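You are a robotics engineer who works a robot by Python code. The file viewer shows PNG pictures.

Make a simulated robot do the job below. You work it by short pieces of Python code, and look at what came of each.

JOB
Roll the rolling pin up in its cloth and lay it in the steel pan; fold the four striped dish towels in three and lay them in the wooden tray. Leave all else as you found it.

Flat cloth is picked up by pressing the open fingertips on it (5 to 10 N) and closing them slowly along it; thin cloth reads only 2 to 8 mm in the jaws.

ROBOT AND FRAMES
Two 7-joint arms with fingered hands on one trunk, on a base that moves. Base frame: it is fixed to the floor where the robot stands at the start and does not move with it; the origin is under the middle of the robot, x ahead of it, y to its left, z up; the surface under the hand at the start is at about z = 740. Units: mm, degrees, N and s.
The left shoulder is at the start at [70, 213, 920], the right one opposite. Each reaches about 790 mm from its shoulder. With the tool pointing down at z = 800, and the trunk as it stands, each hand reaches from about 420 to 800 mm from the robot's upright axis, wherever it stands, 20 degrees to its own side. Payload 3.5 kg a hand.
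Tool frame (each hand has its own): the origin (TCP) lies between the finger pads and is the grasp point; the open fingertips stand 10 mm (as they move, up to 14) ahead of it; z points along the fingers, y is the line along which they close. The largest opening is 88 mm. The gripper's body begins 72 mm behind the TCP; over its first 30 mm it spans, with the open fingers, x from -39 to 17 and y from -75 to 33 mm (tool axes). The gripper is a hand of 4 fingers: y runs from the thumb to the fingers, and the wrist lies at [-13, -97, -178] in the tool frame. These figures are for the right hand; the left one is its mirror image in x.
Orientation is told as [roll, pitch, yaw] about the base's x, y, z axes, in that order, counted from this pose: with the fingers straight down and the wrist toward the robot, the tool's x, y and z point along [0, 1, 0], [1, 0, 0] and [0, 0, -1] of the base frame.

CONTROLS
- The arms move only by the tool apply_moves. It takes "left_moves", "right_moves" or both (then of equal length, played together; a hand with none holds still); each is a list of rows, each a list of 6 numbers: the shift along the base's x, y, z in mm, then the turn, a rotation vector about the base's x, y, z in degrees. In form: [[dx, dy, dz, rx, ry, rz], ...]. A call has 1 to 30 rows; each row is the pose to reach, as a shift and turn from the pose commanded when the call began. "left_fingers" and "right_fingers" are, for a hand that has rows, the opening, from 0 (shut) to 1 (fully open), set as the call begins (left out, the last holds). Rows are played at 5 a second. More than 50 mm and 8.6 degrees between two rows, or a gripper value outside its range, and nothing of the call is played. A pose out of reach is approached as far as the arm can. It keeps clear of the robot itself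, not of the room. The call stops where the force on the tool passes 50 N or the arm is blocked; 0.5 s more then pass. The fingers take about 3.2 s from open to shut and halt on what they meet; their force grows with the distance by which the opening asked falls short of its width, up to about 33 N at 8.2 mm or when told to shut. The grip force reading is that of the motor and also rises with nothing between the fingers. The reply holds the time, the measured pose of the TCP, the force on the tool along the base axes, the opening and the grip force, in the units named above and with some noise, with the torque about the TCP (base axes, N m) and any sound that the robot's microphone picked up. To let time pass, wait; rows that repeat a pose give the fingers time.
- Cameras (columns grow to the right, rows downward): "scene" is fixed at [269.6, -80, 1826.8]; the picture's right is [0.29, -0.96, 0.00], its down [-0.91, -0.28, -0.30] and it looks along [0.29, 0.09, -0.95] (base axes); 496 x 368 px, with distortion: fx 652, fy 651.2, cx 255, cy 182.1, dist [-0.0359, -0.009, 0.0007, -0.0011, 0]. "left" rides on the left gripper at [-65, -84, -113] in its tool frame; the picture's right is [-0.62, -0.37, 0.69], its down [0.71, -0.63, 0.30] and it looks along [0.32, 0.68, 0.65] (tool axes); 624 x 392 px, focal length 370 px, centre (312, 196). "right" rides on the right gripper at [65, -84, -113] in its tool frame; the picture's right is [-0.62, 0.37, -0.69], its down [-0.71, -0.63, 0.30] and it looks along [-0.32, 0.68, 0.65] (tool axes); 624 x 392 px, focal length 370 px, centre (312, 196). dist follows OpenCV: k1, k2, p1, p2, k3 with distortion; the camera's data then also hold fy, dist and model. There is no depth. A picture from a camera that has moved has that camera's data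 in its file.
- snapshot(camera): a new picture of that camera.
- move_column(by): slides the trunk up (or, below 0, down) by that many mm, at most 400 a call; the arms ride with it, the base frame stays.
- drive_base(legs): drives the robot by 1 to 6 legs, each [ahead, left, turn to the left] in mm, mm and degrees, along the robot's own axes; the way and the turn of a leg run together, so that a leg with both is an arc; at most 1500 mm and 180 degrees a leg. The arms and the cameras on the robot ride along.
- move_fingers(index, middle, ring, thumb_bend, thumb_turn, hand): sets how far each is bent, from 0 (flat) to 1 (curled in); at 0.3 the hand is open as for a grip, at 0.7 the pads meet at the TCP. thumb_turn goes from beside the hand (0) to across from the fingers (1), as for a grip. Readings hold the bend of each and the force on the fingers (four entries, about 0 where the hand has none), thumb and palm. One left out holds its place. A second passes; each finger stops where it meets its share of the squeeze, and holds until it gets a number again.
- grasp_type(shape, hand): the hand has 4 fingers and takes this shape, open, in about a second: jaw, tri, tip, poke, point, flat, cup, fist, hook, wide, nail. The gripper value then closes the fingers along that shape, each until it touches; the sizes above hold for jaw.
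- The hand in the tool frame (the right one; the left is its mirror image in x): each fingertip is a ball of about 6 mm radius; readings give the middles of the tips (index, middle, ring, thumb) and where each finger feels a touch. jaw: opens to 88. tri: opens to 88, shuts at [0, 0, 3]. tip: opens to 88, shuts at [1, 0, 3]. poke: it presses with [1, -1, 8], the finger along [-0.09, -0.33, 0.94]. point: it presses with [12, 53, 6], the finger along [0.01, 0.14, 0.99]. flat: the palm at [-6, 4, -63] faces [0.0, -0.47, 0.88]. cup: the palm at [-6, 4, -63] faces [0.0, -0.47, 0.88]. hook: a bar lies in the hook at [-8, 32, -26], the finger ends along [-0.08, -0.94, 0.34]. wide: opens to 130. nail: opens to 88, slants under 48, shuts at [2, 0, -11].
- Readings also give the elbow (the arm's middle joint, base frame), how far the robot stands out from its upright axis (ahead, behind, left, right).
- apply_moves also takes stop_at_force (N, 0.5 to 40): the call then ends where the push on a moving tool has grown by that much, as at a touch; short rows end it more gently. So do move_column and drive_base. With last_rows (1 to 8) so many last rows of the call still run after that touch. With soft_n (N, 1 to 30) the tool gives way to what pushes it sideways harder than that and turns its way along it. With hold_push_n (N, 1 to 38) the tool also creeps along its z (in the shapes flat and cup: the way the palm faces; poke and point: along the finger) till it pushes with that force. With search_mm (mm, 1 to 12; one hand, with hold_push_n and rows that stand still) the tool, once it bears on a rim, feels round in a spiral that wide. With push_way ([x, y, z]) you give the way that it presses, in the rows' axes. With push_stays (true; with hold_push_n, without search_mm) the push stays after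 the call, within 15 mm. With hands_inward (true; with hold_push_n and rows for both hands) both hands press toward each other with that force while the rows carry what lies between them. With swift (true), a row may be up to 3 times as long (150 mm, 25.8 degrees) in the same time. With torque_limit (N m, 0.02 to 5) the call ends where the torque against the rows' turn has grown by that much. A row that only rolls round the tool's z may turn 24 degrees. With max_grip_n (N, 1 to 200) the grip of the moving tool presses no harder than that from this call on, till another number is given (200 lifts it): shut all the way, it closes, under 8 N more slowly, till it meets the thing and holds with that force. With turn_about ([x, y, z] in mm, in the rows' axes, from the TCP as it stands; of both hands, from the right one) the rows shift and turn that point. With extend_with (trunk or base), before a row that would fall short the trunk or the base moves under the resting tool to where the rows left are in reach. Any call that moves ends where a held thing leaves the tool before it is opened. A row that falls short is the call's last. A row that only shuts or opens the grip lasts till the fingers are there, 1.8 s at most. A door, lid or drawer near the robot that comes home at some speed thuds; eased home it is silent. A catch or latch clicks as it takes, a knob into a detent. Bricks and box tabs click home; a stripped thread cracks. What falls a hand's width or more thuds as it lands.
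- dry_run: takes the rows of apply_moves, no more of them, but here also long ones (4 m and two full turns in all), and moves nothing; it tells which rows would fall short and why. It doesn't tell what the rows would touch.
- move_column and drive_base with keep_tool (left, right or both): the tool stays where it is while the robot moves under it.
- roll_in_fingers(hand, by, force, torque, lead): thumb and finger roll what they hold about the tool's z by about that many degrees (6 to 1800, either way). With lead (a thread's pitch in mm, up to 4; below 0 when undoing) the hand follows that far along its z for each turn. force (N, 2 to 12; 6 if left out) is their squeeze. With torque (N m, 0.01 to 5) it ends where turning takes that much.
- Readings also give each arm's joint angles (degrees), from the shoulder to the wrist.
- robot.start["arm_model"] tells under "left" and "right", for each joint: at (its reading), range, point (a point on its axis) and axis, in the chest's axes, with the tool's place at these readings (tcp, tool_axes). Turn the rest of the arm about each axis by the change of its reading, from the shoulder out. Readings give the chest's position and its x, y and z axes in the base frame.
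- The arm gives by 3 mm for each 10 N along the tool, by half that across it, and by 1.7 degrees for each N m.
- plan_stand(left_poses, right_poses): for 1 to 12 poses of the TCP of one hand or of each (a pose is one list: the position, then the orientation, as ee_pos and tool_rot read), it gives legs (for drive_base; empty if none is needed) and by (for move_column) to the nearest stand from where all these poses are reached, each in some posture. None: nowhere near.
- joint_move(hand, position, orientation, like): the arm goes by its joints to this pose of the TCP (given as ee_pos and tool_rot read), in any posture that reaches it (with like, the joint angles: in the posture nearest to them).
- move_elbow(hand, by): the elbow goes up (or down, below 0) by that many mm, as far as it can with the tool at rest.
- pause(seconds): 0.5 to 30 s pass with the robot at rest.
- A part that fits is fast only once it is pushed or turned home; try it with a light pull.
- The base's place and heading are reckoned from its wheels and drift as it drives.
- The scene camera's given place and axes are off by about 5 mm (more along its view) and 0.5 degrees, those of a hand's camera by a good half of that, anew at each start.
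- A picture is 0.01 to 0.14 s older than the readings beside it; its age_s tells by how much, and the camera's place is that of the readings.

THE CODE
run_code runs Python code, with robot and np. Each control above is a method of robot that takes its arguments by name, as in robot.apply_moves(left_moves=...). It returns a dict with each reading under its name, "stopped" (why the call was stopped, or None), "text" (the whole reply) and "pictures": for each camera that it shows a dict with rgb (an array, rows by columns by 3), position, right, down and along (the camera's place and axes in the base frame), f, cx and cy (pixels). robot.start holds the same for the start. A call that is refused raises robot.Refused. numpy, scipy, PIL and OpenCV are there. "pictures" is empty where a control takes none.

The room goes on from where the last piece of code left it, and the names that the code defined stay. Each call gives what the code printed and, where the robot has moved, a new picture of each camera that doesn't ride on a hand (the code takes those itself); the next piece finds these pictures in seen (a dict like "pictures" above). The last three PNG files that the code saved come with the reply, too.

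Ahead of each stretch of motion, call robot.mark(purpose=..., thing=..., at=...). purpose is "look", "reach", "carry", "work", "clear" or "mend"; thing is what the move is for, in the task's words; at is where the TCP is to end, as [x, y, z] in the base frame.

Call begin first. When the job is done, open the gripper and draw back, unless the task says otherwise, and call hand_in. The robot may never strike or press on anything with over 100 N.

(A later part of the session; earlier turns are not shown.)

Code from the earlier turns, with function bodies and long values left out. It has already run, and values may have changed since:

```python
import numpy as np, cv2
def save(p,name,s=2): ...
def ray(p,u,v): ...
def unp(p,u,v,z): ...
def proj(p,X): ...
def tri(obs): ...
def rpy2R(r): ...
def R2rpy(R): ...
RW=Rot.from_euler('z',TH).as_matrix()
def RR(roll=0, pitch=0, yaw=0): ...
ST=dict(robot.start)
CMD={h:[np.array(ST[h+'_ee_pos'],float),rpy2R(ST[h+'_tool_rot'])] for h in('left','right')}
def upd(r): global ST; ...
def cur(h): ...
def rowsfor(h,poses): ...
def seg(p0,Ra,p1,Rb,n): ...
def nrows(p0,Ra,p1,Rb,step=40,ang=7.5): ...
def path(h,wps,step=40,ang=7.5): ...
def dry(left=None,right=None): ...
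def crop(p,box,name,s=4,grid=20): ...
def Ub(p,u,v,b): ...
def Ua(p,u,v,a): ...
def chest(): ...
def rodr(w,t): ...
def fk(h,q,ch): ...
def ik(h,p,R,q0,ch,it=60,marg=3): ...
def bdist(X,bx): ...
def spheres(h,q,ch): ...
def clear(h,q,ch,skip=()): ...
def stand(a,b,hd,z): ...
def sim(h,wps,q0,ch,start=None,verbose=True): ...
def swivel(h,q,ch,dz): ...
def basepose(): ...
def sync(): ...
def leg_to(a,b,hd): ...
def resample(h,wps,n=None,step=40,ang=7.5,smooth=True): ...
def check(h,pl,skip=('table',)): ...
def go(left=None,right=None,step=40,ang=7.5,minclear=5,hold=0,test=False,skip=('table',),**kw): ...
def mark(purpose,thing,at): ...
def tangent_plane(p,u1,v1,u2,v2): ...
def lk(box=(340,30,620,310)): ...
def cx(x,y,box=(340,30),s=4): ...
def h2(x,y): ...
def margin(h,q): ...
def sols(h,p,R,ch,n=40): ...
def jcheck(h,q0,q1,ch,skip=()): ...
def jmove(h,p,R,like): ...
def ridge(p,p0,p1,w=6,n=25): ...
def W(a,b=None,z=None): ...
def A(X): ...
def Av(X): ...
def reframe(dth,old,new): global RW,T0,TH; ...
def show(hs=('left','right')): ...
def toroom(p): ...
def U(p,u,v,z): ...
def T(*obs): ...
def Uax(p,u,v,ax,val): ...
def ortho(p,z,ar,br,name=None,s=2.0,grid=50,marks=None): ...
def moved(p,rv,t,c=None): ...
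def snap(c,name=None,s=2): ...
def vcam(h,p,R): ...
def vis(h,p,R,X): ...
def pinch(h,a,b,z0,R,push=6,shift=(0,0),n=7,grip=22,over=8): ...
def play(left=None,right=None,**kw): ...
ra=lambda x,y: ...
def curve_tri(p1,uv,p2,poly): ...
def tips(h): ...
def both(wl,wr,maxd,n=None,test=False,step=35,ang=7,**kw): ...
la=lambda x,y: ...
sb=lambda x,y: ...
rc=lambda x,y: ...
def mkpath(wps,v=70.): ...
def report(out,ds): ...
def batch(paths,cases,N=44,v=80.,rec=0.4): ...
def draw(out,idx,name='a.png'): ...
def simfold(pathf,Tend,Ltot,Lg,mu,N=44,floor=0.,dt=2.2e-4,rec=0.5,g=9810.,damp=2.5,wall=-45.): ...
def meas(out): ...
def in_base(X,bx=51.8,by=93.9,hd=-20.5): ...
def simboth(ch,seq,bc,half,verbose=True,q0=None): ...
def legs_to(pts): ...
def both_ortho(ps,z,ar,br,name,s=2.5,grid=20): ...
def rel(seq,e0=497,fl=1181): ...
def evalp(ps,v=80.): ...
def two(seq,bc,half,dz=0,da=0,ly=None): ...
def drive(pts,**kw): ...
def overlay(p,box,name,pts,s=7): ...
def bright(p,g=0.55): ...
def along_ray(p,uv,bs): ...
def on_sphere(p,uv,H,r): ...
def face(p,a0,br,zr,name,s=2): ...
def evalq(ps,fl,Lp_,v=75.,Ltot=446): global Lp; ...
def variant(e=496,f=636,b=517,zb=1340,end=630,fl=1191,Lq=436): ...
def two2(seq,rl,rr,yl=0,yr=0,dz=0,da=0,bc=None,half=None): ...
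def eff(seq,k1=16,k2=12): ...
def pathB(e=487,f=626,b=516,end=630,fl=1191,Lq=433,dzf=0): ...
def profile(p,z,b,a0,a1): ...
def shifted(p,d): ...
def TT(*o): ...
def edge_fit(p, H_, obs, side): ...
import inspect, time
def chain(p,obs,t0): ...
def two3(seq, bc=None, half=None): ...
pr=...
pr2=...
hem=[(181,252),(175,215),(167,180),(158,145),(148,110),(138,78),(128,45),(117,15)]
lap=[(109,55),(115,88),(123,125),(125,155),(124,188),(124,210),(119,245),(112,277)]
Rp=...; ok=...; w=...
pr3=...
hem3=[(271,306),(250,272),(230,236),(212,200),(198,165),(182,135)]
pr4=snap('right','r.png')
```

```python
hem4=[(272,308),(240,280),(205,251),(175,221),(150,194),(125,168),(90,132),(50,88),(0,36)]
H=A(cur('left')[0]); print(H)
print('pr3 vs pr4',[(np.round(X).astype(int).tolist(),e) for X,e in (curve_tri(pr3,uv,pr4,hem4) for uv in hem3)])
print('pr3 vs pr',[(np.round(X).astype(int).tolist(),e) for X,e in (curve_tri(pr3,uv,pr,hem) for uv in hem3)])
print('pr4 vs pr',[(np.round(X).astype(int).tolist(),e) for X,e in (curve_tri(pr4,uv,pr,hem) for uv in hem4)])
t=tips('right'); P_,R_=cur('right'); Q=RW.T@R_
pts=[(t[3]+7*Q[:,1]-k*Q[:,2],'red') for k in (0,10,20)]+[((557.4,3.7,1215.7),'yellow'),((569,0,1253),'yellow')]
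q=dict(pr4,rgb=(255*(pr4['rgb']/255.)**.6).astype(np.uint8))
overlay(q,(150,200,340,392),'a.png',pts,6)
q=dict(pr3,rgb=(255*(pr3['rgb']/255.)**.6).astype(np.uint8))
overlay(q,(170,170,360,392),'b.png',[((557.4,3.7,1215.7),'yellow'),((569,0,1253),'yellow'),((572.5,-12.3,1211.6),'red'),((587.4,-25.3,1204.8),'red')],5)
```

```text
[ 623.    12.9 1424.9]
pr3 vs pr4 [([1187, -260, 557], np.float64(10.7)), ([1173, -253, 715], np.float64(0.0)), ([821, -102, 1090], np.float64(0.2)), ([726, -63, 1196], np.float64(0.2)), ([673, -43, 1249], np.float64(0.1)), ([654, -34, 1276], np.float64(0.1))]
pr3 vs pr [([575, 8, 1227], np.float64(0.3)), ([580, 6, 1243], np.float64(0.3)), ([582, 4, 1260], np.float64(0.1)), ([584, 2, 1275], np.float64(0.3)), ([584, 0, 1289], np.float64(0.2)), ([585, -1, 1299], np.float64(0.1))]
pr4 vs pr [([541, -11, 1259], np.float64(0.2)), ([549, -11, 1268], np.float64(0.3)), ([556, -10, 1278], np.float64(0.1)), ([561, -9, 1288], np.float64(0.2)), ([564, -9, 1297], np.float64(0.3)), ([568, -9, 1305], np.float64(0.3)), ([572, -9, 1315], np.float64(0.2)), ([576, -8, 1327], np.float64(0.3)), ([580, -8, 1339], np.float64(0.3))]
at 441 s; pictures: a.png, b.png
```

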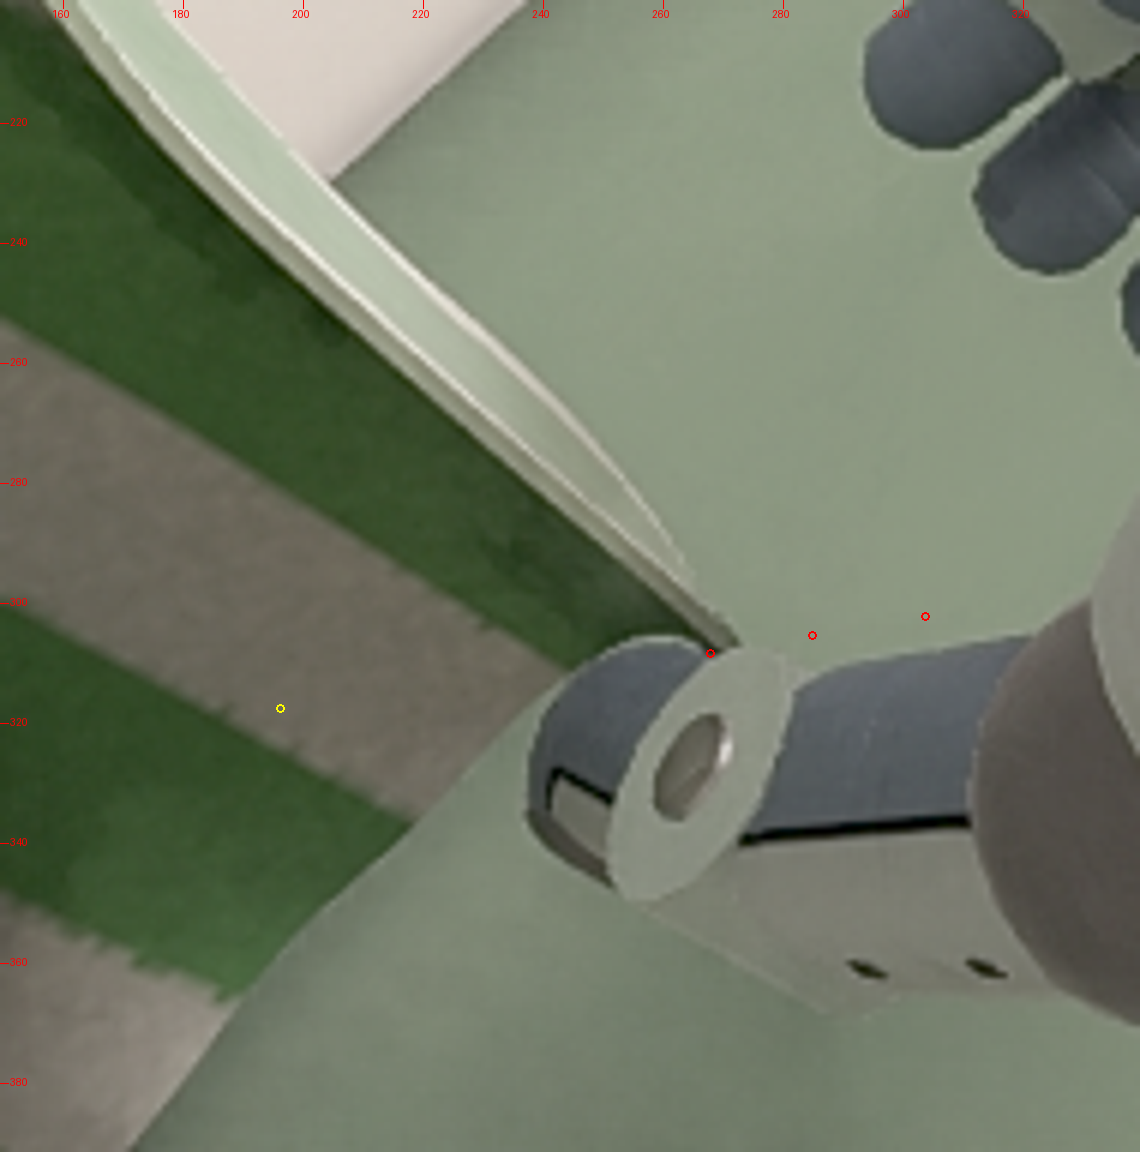

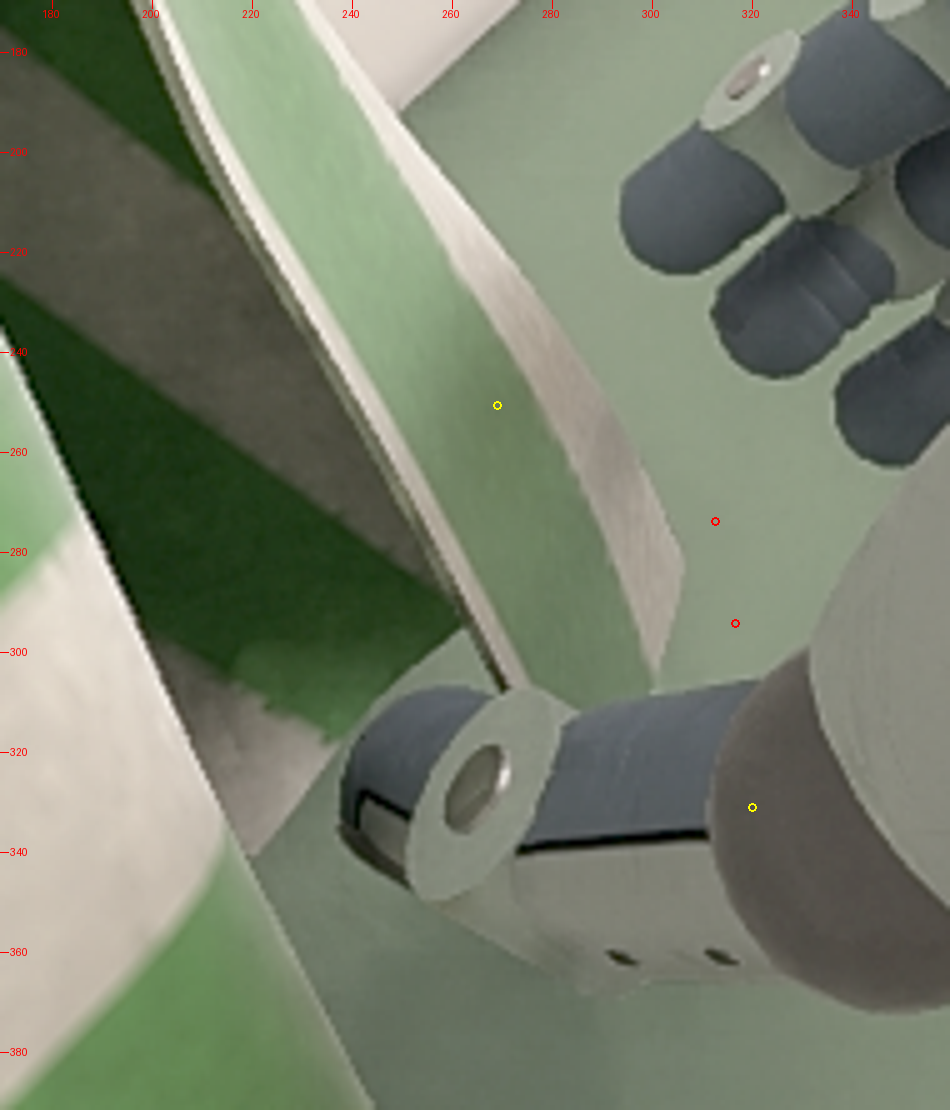

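```python
for n,o in (('25',((pr,209,240),(pr2,192,331),(pr3,300.3,307))),('44',((pr,231,231),(pr2,199.3,310),(pr3,306.5,283)))):
    print(n,TT(*o),TT(o[0],o[2]),TT(o[1],o[2]))
pr5=snap('right',False); print(np.abs(pr5['rgb'].astype(float)-pr4['rgb']).mean())
for uv in ((245,311),(219,337),(190,366)): print(uv,np.round(U(pr4,*uv,1180)),np.round(U(pr4,*uv,1195)))
```

```text
25 ([581.4, -9.9, 1203.6], np.float64(5.6)) ([582.8, -7.8, 1202.4], np.float64(0.1)) ([595.0, -15.1, 1189.3], np.float64(3.4))
44 ([592.1, -24.1, 1199.9], np.float64(3.8)) ([593.0, -23.0, 1198.5], np.float64(1.0)) ([597.5, -26.6, 1194.4], np.float64(3.4))
pic 215 right at [ 472.6   18.8 1335.1]
1.4232309109541252
(245, 311) [ 627.  -34. 1180.] [ 612.  -29. 1195.]
(219, 337) [ 629.  -15. 1180.] [ 614.  -11. 1195.]
(190, 366) [ 632.    5. 1180.] [ 616.    6. 1195.]
at 441 s; pictures: none, as the robot has not moved
```

```python
mark('reach','green dish towel',(580,-44,1221))
r=go(right=[(W(580,-44,1221),Rp)],skip=(),step=5); show(['right'])
time.sleep(.5)
pr5=snap('right',False); t=tips('right')
pts=[(t[3]+7*Q[:,1]-k*Q[:,2],'red') for k in (0,10,20)]
q=dict(pr5,rgb=(255*(pr5['rgb']/255.)**.6).astype(np.uint8))
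overlay(q,(150,170,380,392),'a.png',pts,5)
```

```text
t 442.1 stop  base [-105.9   44.2   -0.3] chest z 1270.7
  right [ 580.1  -43.3 1221.9] rpy [ 67.8   0.1 -75.8] F [0.8 1.1 0.6] w 43.5 gf 0.1 elb [ 207. -107. 1424.] q [126.  -9.  41.  79.  68.  24.  96.]
pic 216 right at [ 481.1   17.9 1325.4]
at 442 s; pictures: scene, a.png
```

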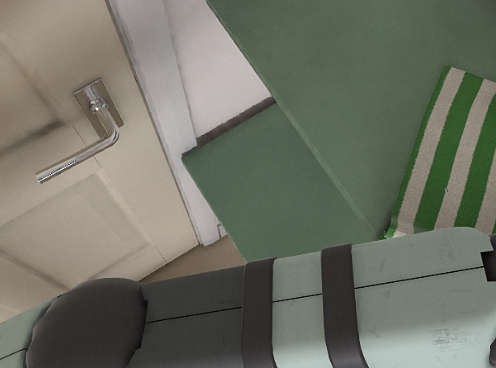

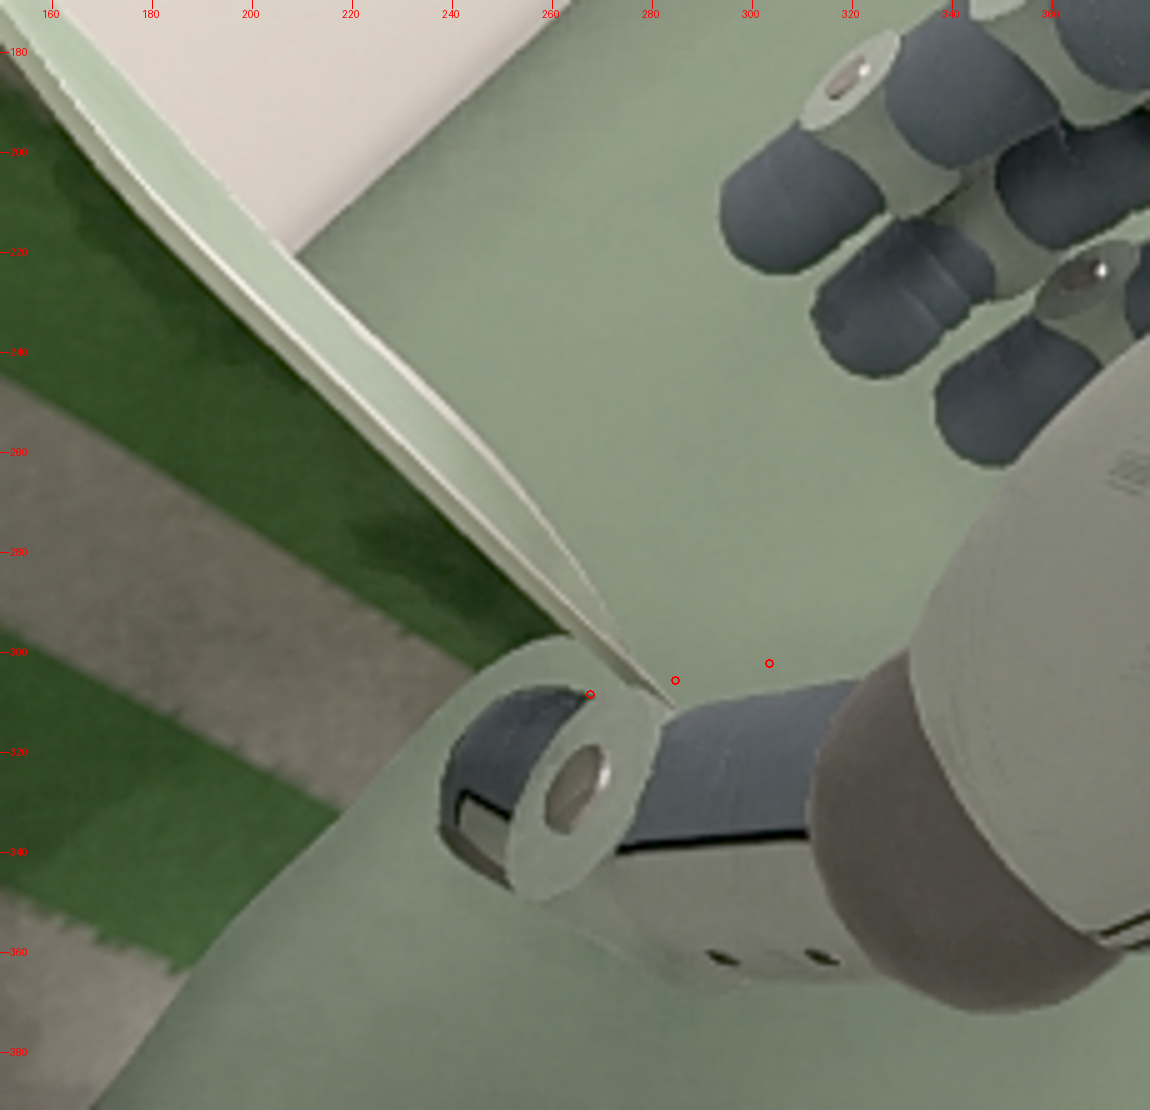

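```python
mark('work','green dish towel',(580,-42,1221))
r=play(right=[(W(580,-43,1221),Rp)]*6,right_fingers=0.0,max_grip_n=22); show()
pr6=snap('right','r.png'); print(ST['right_fingertips'])
```

```text
t 444.9 stop  base [-105.9   44.2   -0.3] chest z 1270.7
  left [ 623.    13.  1424.7] rpy [-33.3 -23.9  10.2] F [ 0.   0.  -0.8] w 0.0 gf 21.9 elb [ 192.  196. 1449.] q [132.  -8.  40.  35.  25. -24.   4.]
  right [ 579.8  -43.3 1222. ] rpy [ 67.8   0.2 -75.8] F [0.7 1.1 0.8] w 0.0 gf 22.2 elb [ 207. -107. 1424.] q [126.  -8.  41.  79.  68.  24.  96.]
pic 217 right at [ 481.    17.8 1325.5]
[[6.3, 2.0, 3.2], [-10.0, 0.9, 3.6], [-23.8, -1.8, 0.1], [-1.9, -3.8, 2.7]]
at 445 s; pictures: scene, r.png
```

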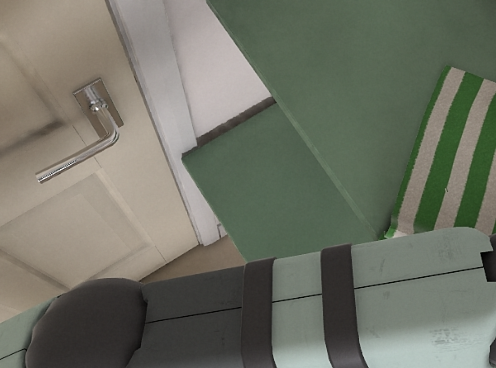

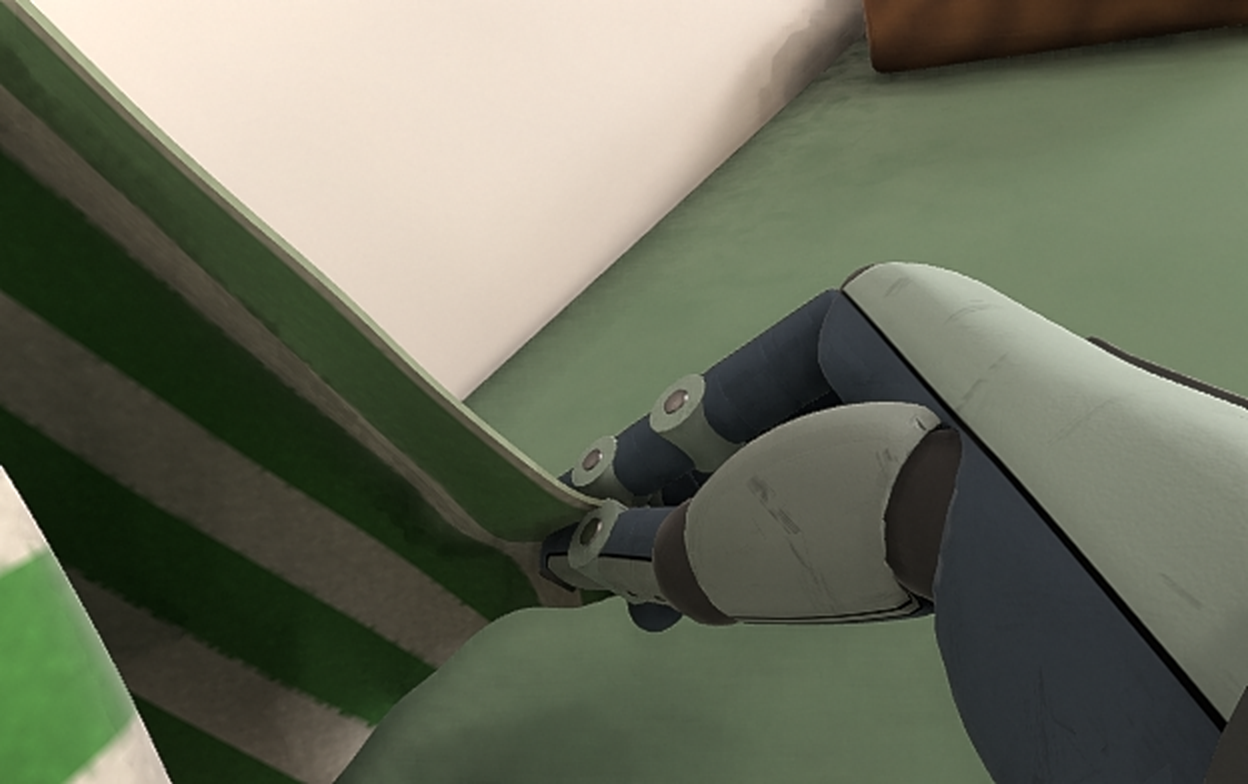

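```python
wl=[(W(592,33,1430),RR(-22,-20,0)),(W(540,60,1440),RR(-10,-16,-10)),(W(480,70,1450),RR(0,-14,-15))]
wr=[(W(550,-85,1272),RR(48,-5,-45)),(W(515,-120,1352),RR(24,-10,-10)),(W(480,-132,1455),RR(0,-14,15))]
print(np.linalg.norm(CMD['left'][0]-CMD['right'][0]))
ok=both(wl,wr,216,test=True,step=18,ang=7)
if ok:
    mark('work','green dish towel',(480,-132,1455))
    r=both(wl,wr,216,step=18,ang=7); show()
    time.sleep(1)
    pl=snap('left','l.png'); pr=snap('right','r.png')
```

```text
214.91626276296543
17 rows, dist 196 210 (np.float64(0.232414972931929), (118, 'bwall', 'palm'), array([159.,  -2.,  34.,  64.,  28., -42., -17.])) (np.float64(0.042779905796836985), (46, 'shelf', 'palm'), array([164.,  13.,  21.,  71.,  18., -44., -25.])) every row is in reach
t 449.9 stop  base [-105.9   44.2   -0.3] chest z 1270.4
  left [ 479.2   70.3 1450.4] rpy [ -0.  -13.8 -15.1] F [ 0.2  0.3 -0.6] w 0.0 gf 21.8 elb [  87.  232. 1539.] q [160.  -2.  33.  64.  27. -43. -16.]
  right [ 479.5 -132.3 1456.1] rpy [  0.  -13.9  14.8] F [ 0.   0.  -0.4] w 0.0 gf 21.8 elb [  63. -221. 1544.] q [165.  12.  20.  71.  16. -45. -24.]
pic 218 left at [ 358.3   35.6 1540.3]
pic 219 right at [ 357.4  -97.2 1546.3]
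at 450 s; pictures: scene, l.png, r.png
```

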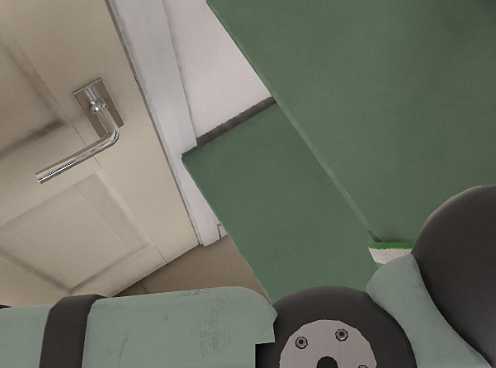

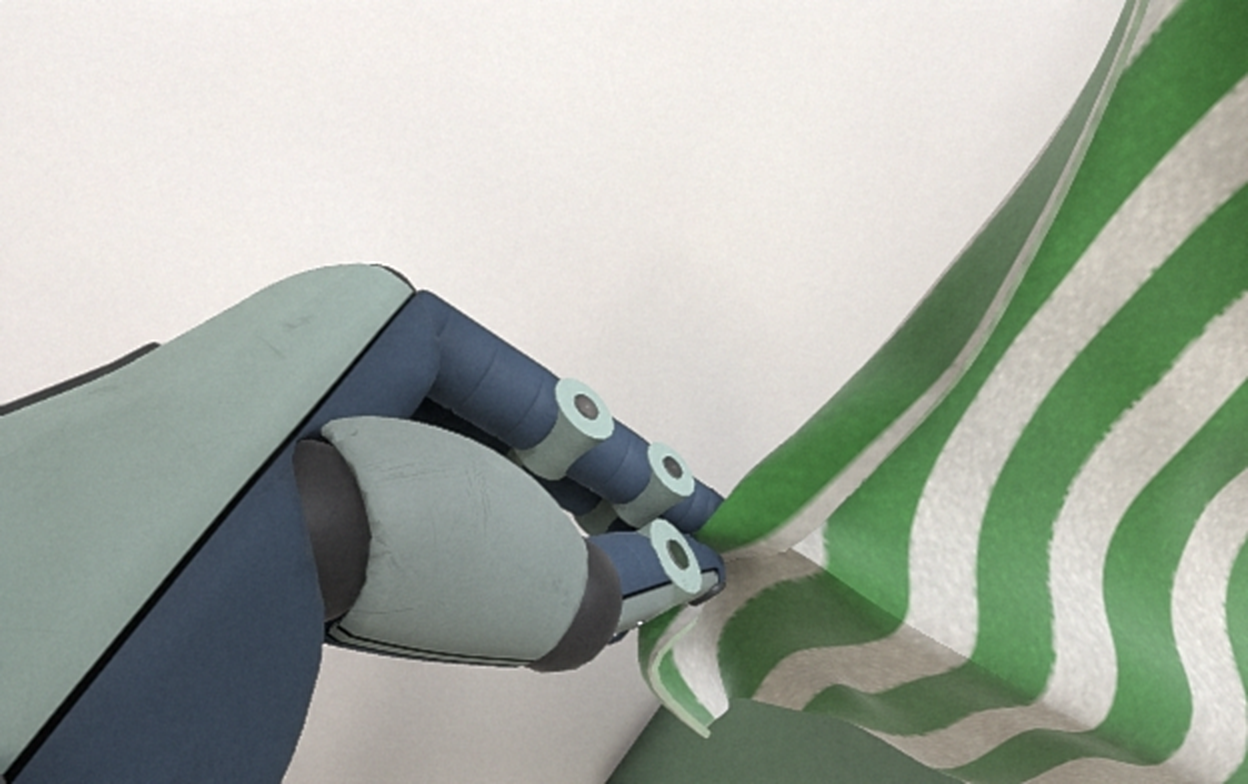

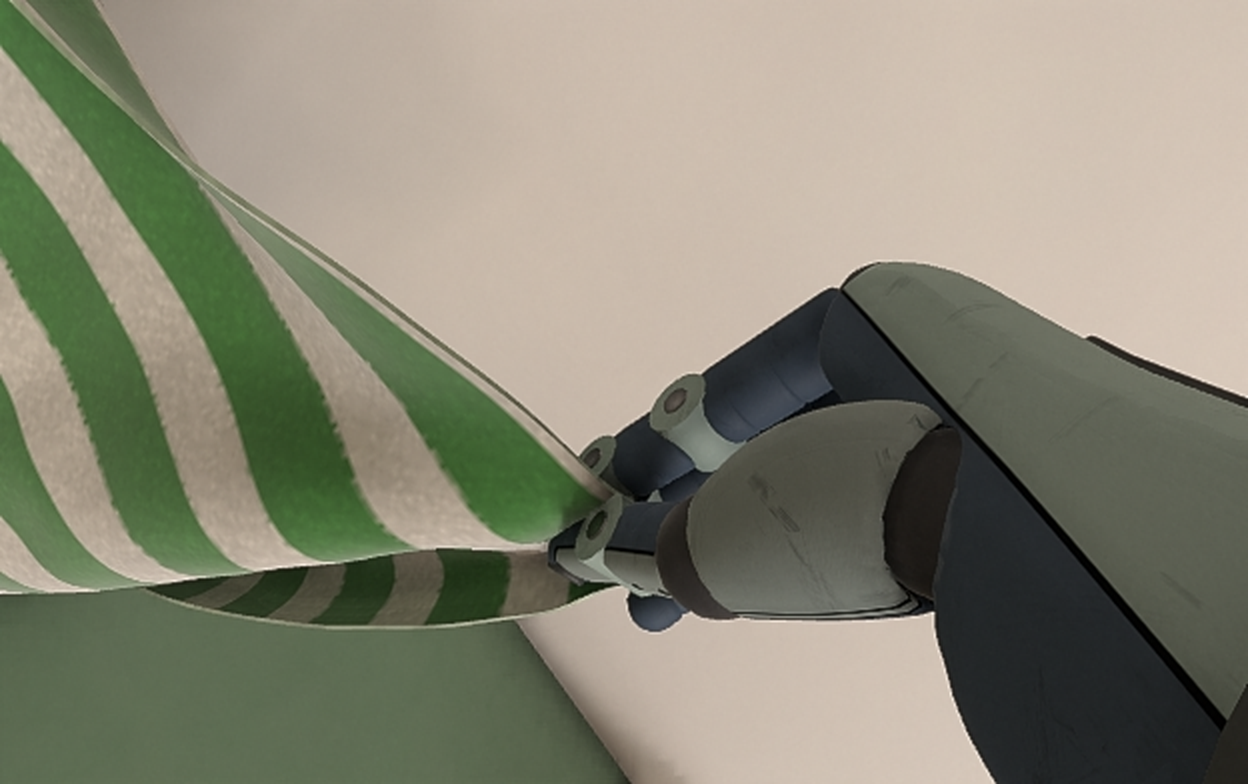

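```python
mark('work','green dish towel',(480,102,1450))
rows=[(W(480,70+32*i/8,1450),RR(0,-14,-15+10*i/8)) for i in range(1,9)]
r=play(left=rows,max_grip_n=2,stop_at_force=6); show(); print(ST['stopped'])
pl=snap('left','l.png'); pr=snap('right','r.png')
```

```text
t 452.2 stop  base [-105.9   44.2   -0.3] chest z 1270.4
  left [ 479.2  100.7 1450. ] rpy [  0.1 -13.9  -5. ] F [ 0.1 -5.6 -0.2] w 0.0 gf 2.0 elb [  77.  226. 1542.] q [162.  -3.  30.  66.  33. -42. -12.]
  right [ 479.5 -130.  1456.1] rpy [  0.  -13.8  14.9] F [-0.1  5.1 -1. ] w 0.0 gf 21.8 elb [  63. -220. 1544.] q [165.  12.  20.  71.  16. -45. -23.]
None
pic 220 left at [ 365.1   44.9 1540.1]
pic 221 right at [ 356.8  -94.8 1546.2]
at 453 s; pictures: scene, l.png, r.png
```

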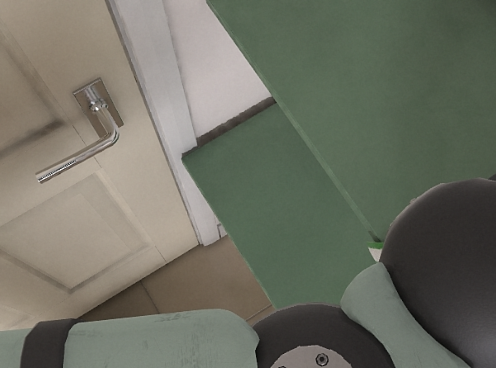

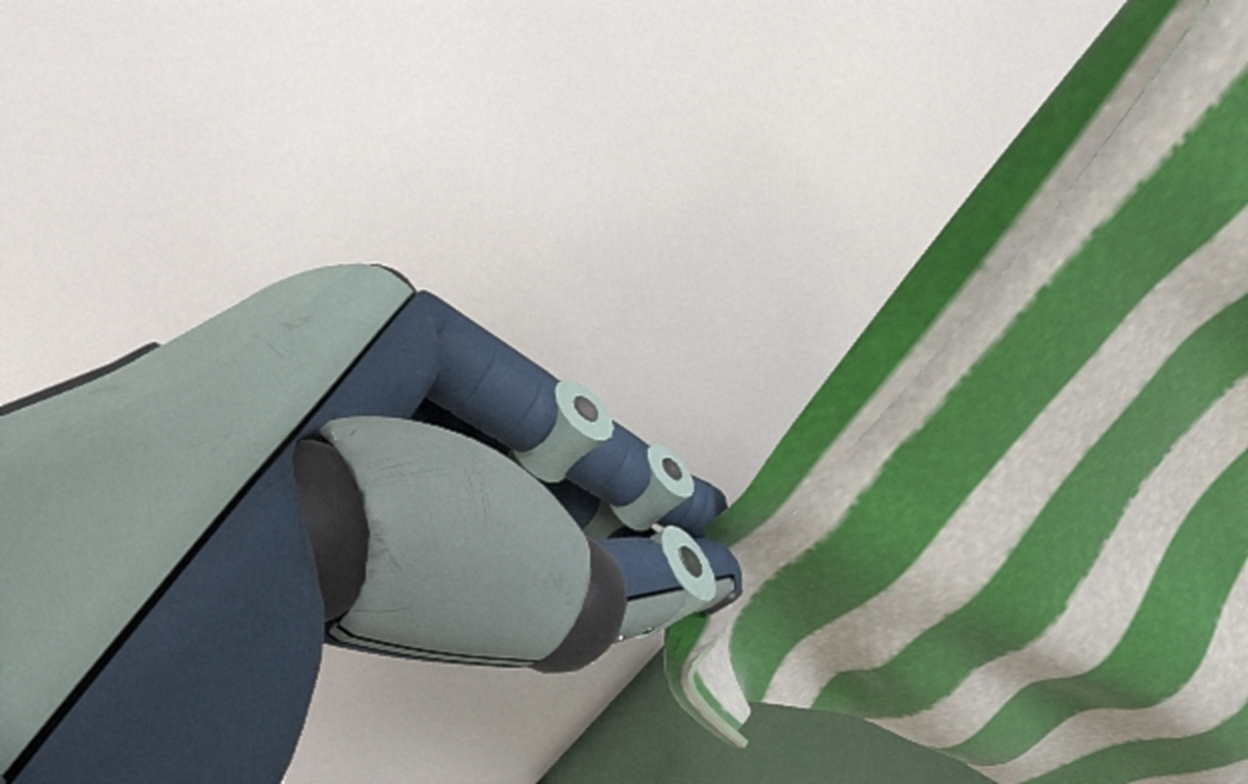

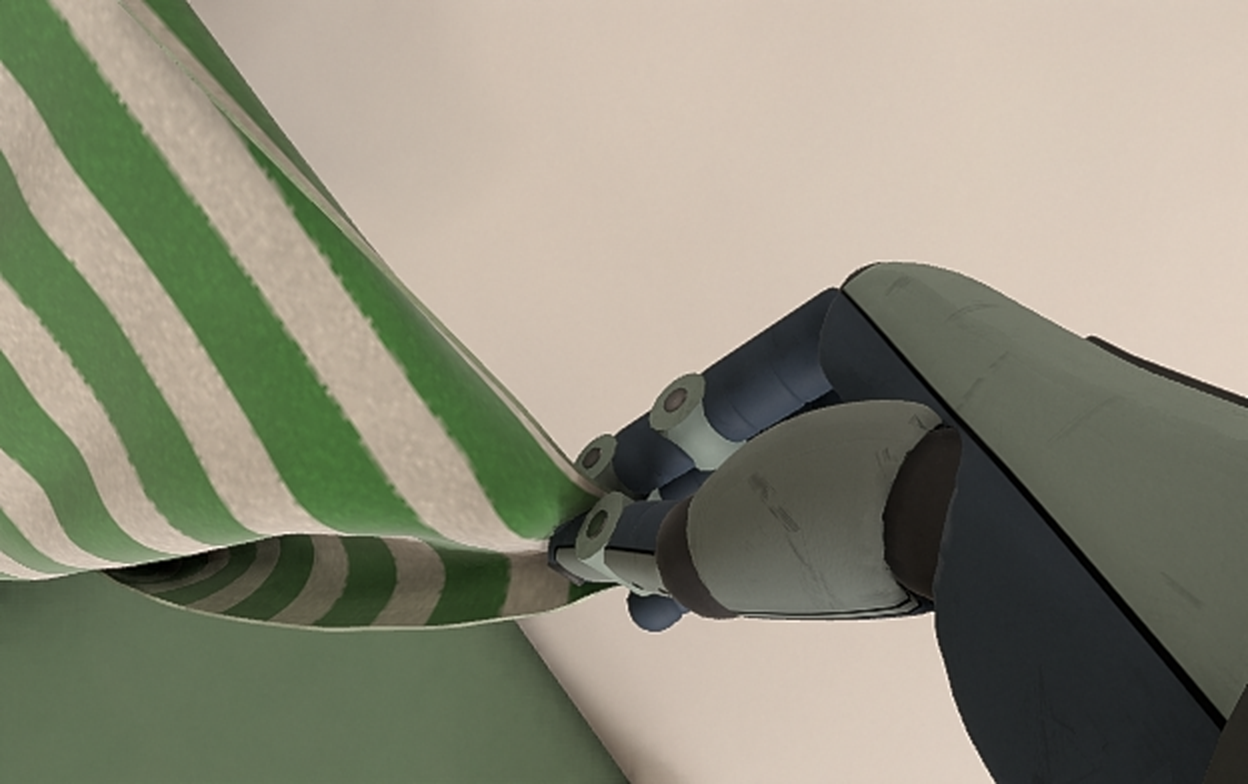

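```python
mark('work','green dish towel',(480,108,1450))
rows=[(W(480,102+6*i/4,1450),RR(0,-14,-5)) for i in range(1,5)]
r=play(left=rows,max_grip_n=1,stop_at_force=5); show(); print(ST['stopped'], ST['left_fingertips'], ST['left_finger forces'])
pl=snap('left','l.png')
```

```text
t 453.7 stop  base [-105.9   44.2   -0.3] chest z 1270.4
  left [ 478.7  105.3 1450.3] rpy [  0.1 -13.9  -5.2] F [ 0.1 -6.5  0. ] w 0.0 gf 1.0 elb [  76.  229. 1543.] q [162.  -2.  30.  66.  32. -42. -12.]
  right [ 479.1 -129.4 1456.2] rpy [  0.  -13.8  14.9] F [ 0.1  6.4 -1.2] w 0.0 gf 22.1 elb [  63. -220. 1544.] q [165.  12.  20.  71.  16. -45. -23.]
None [[-5.6, 1.6, 3.0], [10.4, -1.4, 2.8], [23.4, -2.8, -0.7], [-2.3, -9.8, 3.7]] [0.0, 0.1, 0.1, 0.0, 0.0, 0.0]
pic 222 left at [ 365.    49.9 1540.3]
at 454 s; pictures: scene, l.png
```

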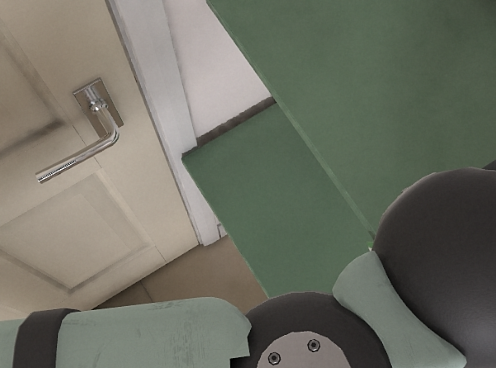

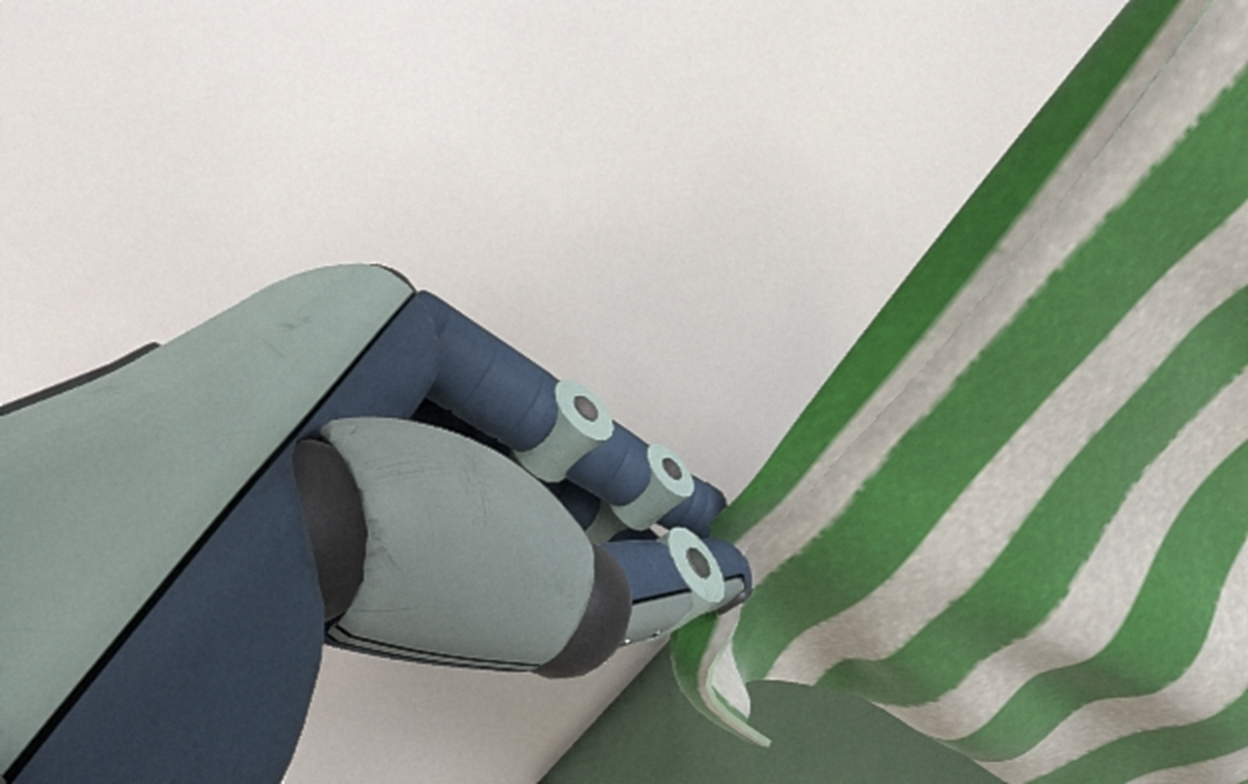

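```python
mark('carry','green dish towel',(385,64,1545))
r=play(left=[(W(480,97,1450),RR(0,-14,-5)),(W(480,91,1450),RR(0,-14,-5))],max_grip_n=22)
wl=[(W(455,130,1530),RR(0,-18,-5)),(W(385,174,1541),RR(0,-14,-5))]
wr=[(W(455,-90,1538),RR(0,-18,8)),(W(385,-46,1549),RR(0,-14,3))]
ok=both(wl,wr,224,test=True,step=15,ang=7)
if ok:
    r=both(wl,wr,224,step=15,ang=7); show()
    time.sleep(2.5)
    pl=snap('left','l.png'); pr=snap('right','r.png'); ps=snap('scene','s.png')
```

```text
12 rows, dist 220 223 (np.float64(0.2712192238116219), (219, 'lwall', 'upper'), array([167.,   7.,  51.,  53.,  74., -44., -49.])) (np.float64(0.2767345621439818), (243, 'bwall', 'palm'), array([167.,  -3.,  43.,  46.,  70., -53., -44.])) every row is in reach
t 458.7 stop  base [-105.9   44.2   -0.3] chest z 1271.2
  left [ 384.7  175.5 1541.8] rpy [ -0.1 -13.6  -5.1] F [ 0.   0.3 -0.6] w 0.0 gf 22.0 elb [  35.  271. 1559.] q [170.   7.  45.  57.  67. -49. -44.]
  right [ 384.5  -45.7 1550.9] rpy [ -0.  -13.9   2.9] F [ 0.1  0.8 -0.6] w 0.0 gf 22.0 elb [  34. -138. 1557.] q [170.  -3.  39.  52.  62. -56. -36.]
pic 223 left at [ 271.8  120.3 1632.4]
pic 224 right at [ 271.9   13.7 1640.8]
pic 225 scene at [ 251.1  147.3 1826.8]
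at 460 s; pictures: scene, l.png, r.png, s.png
```

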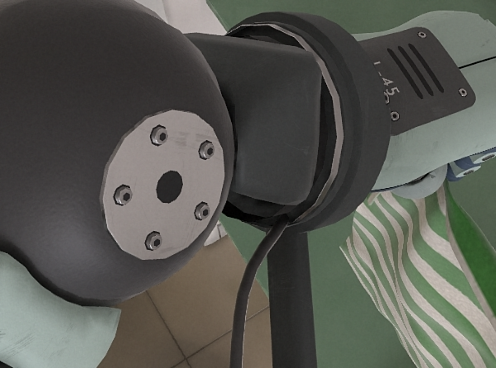

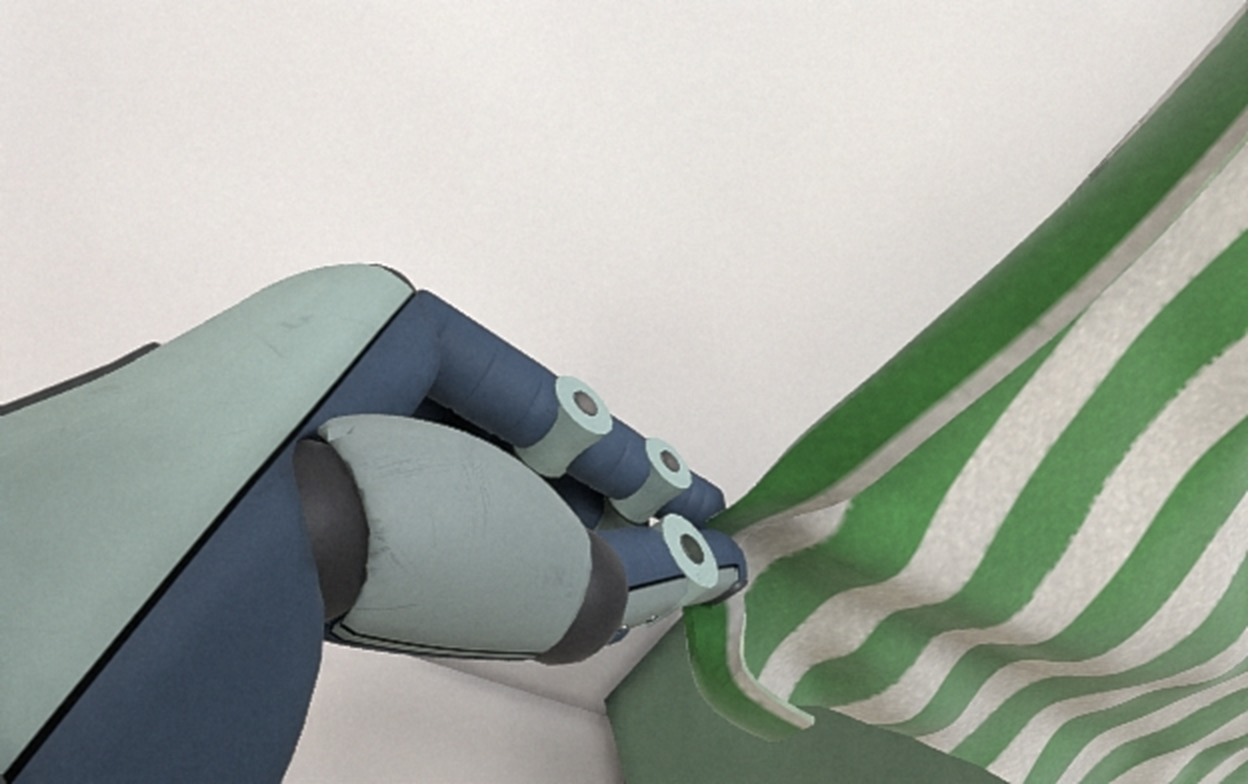

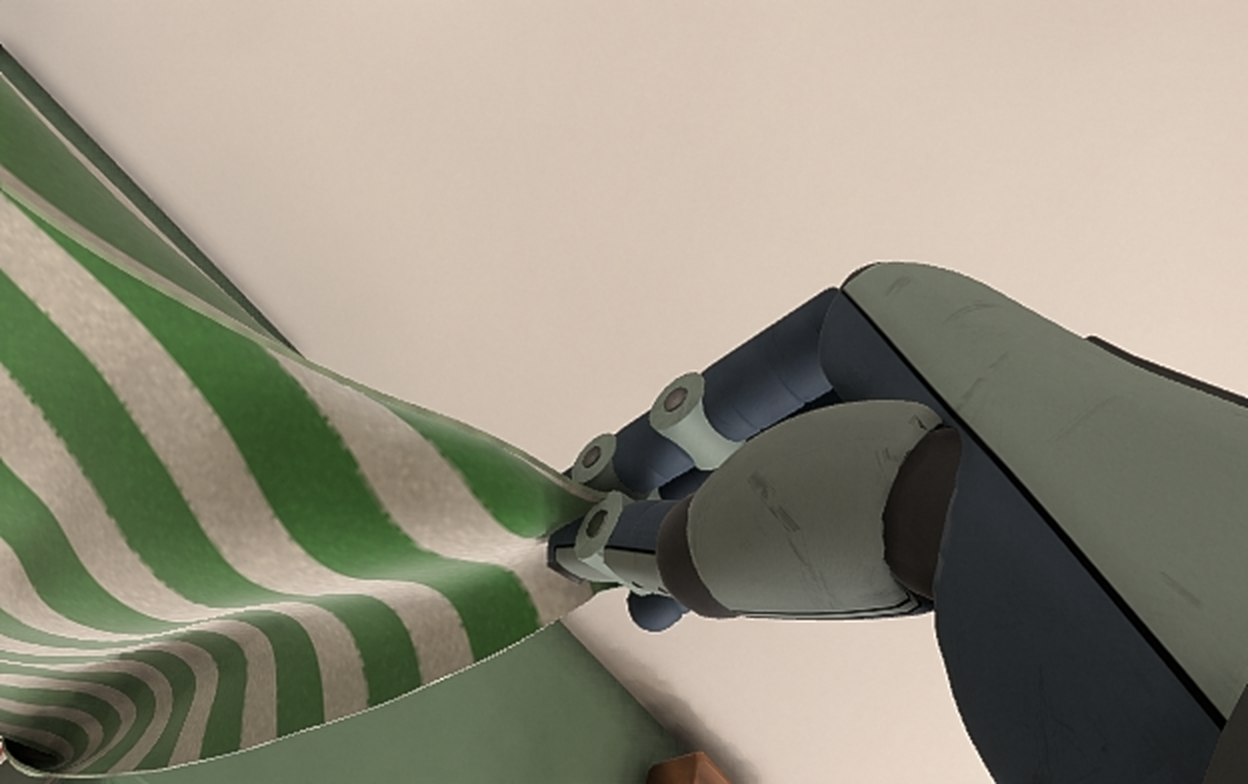

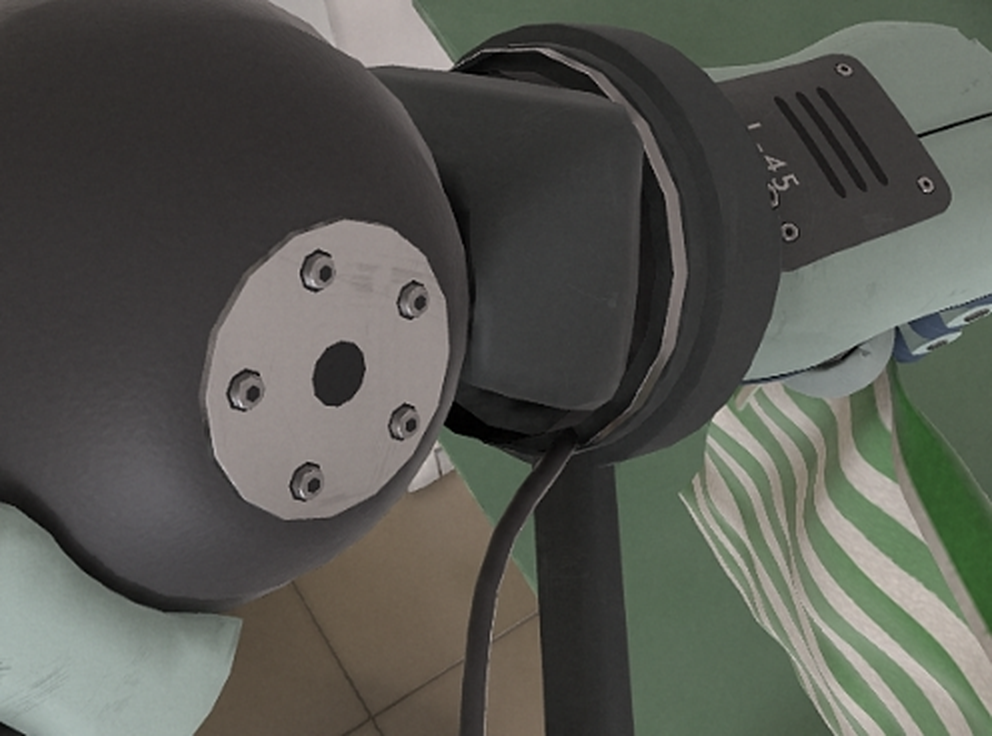

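```python
crop(pr,(0,270,320,392),'a.png',4); crop(pl,(330,290,624,392),'b.png',4)
face(ps,395,(0,260),(1080,1560),'f.png',2)
```

```text
at 460 s; pictures: a.png, b.png, f.png
```

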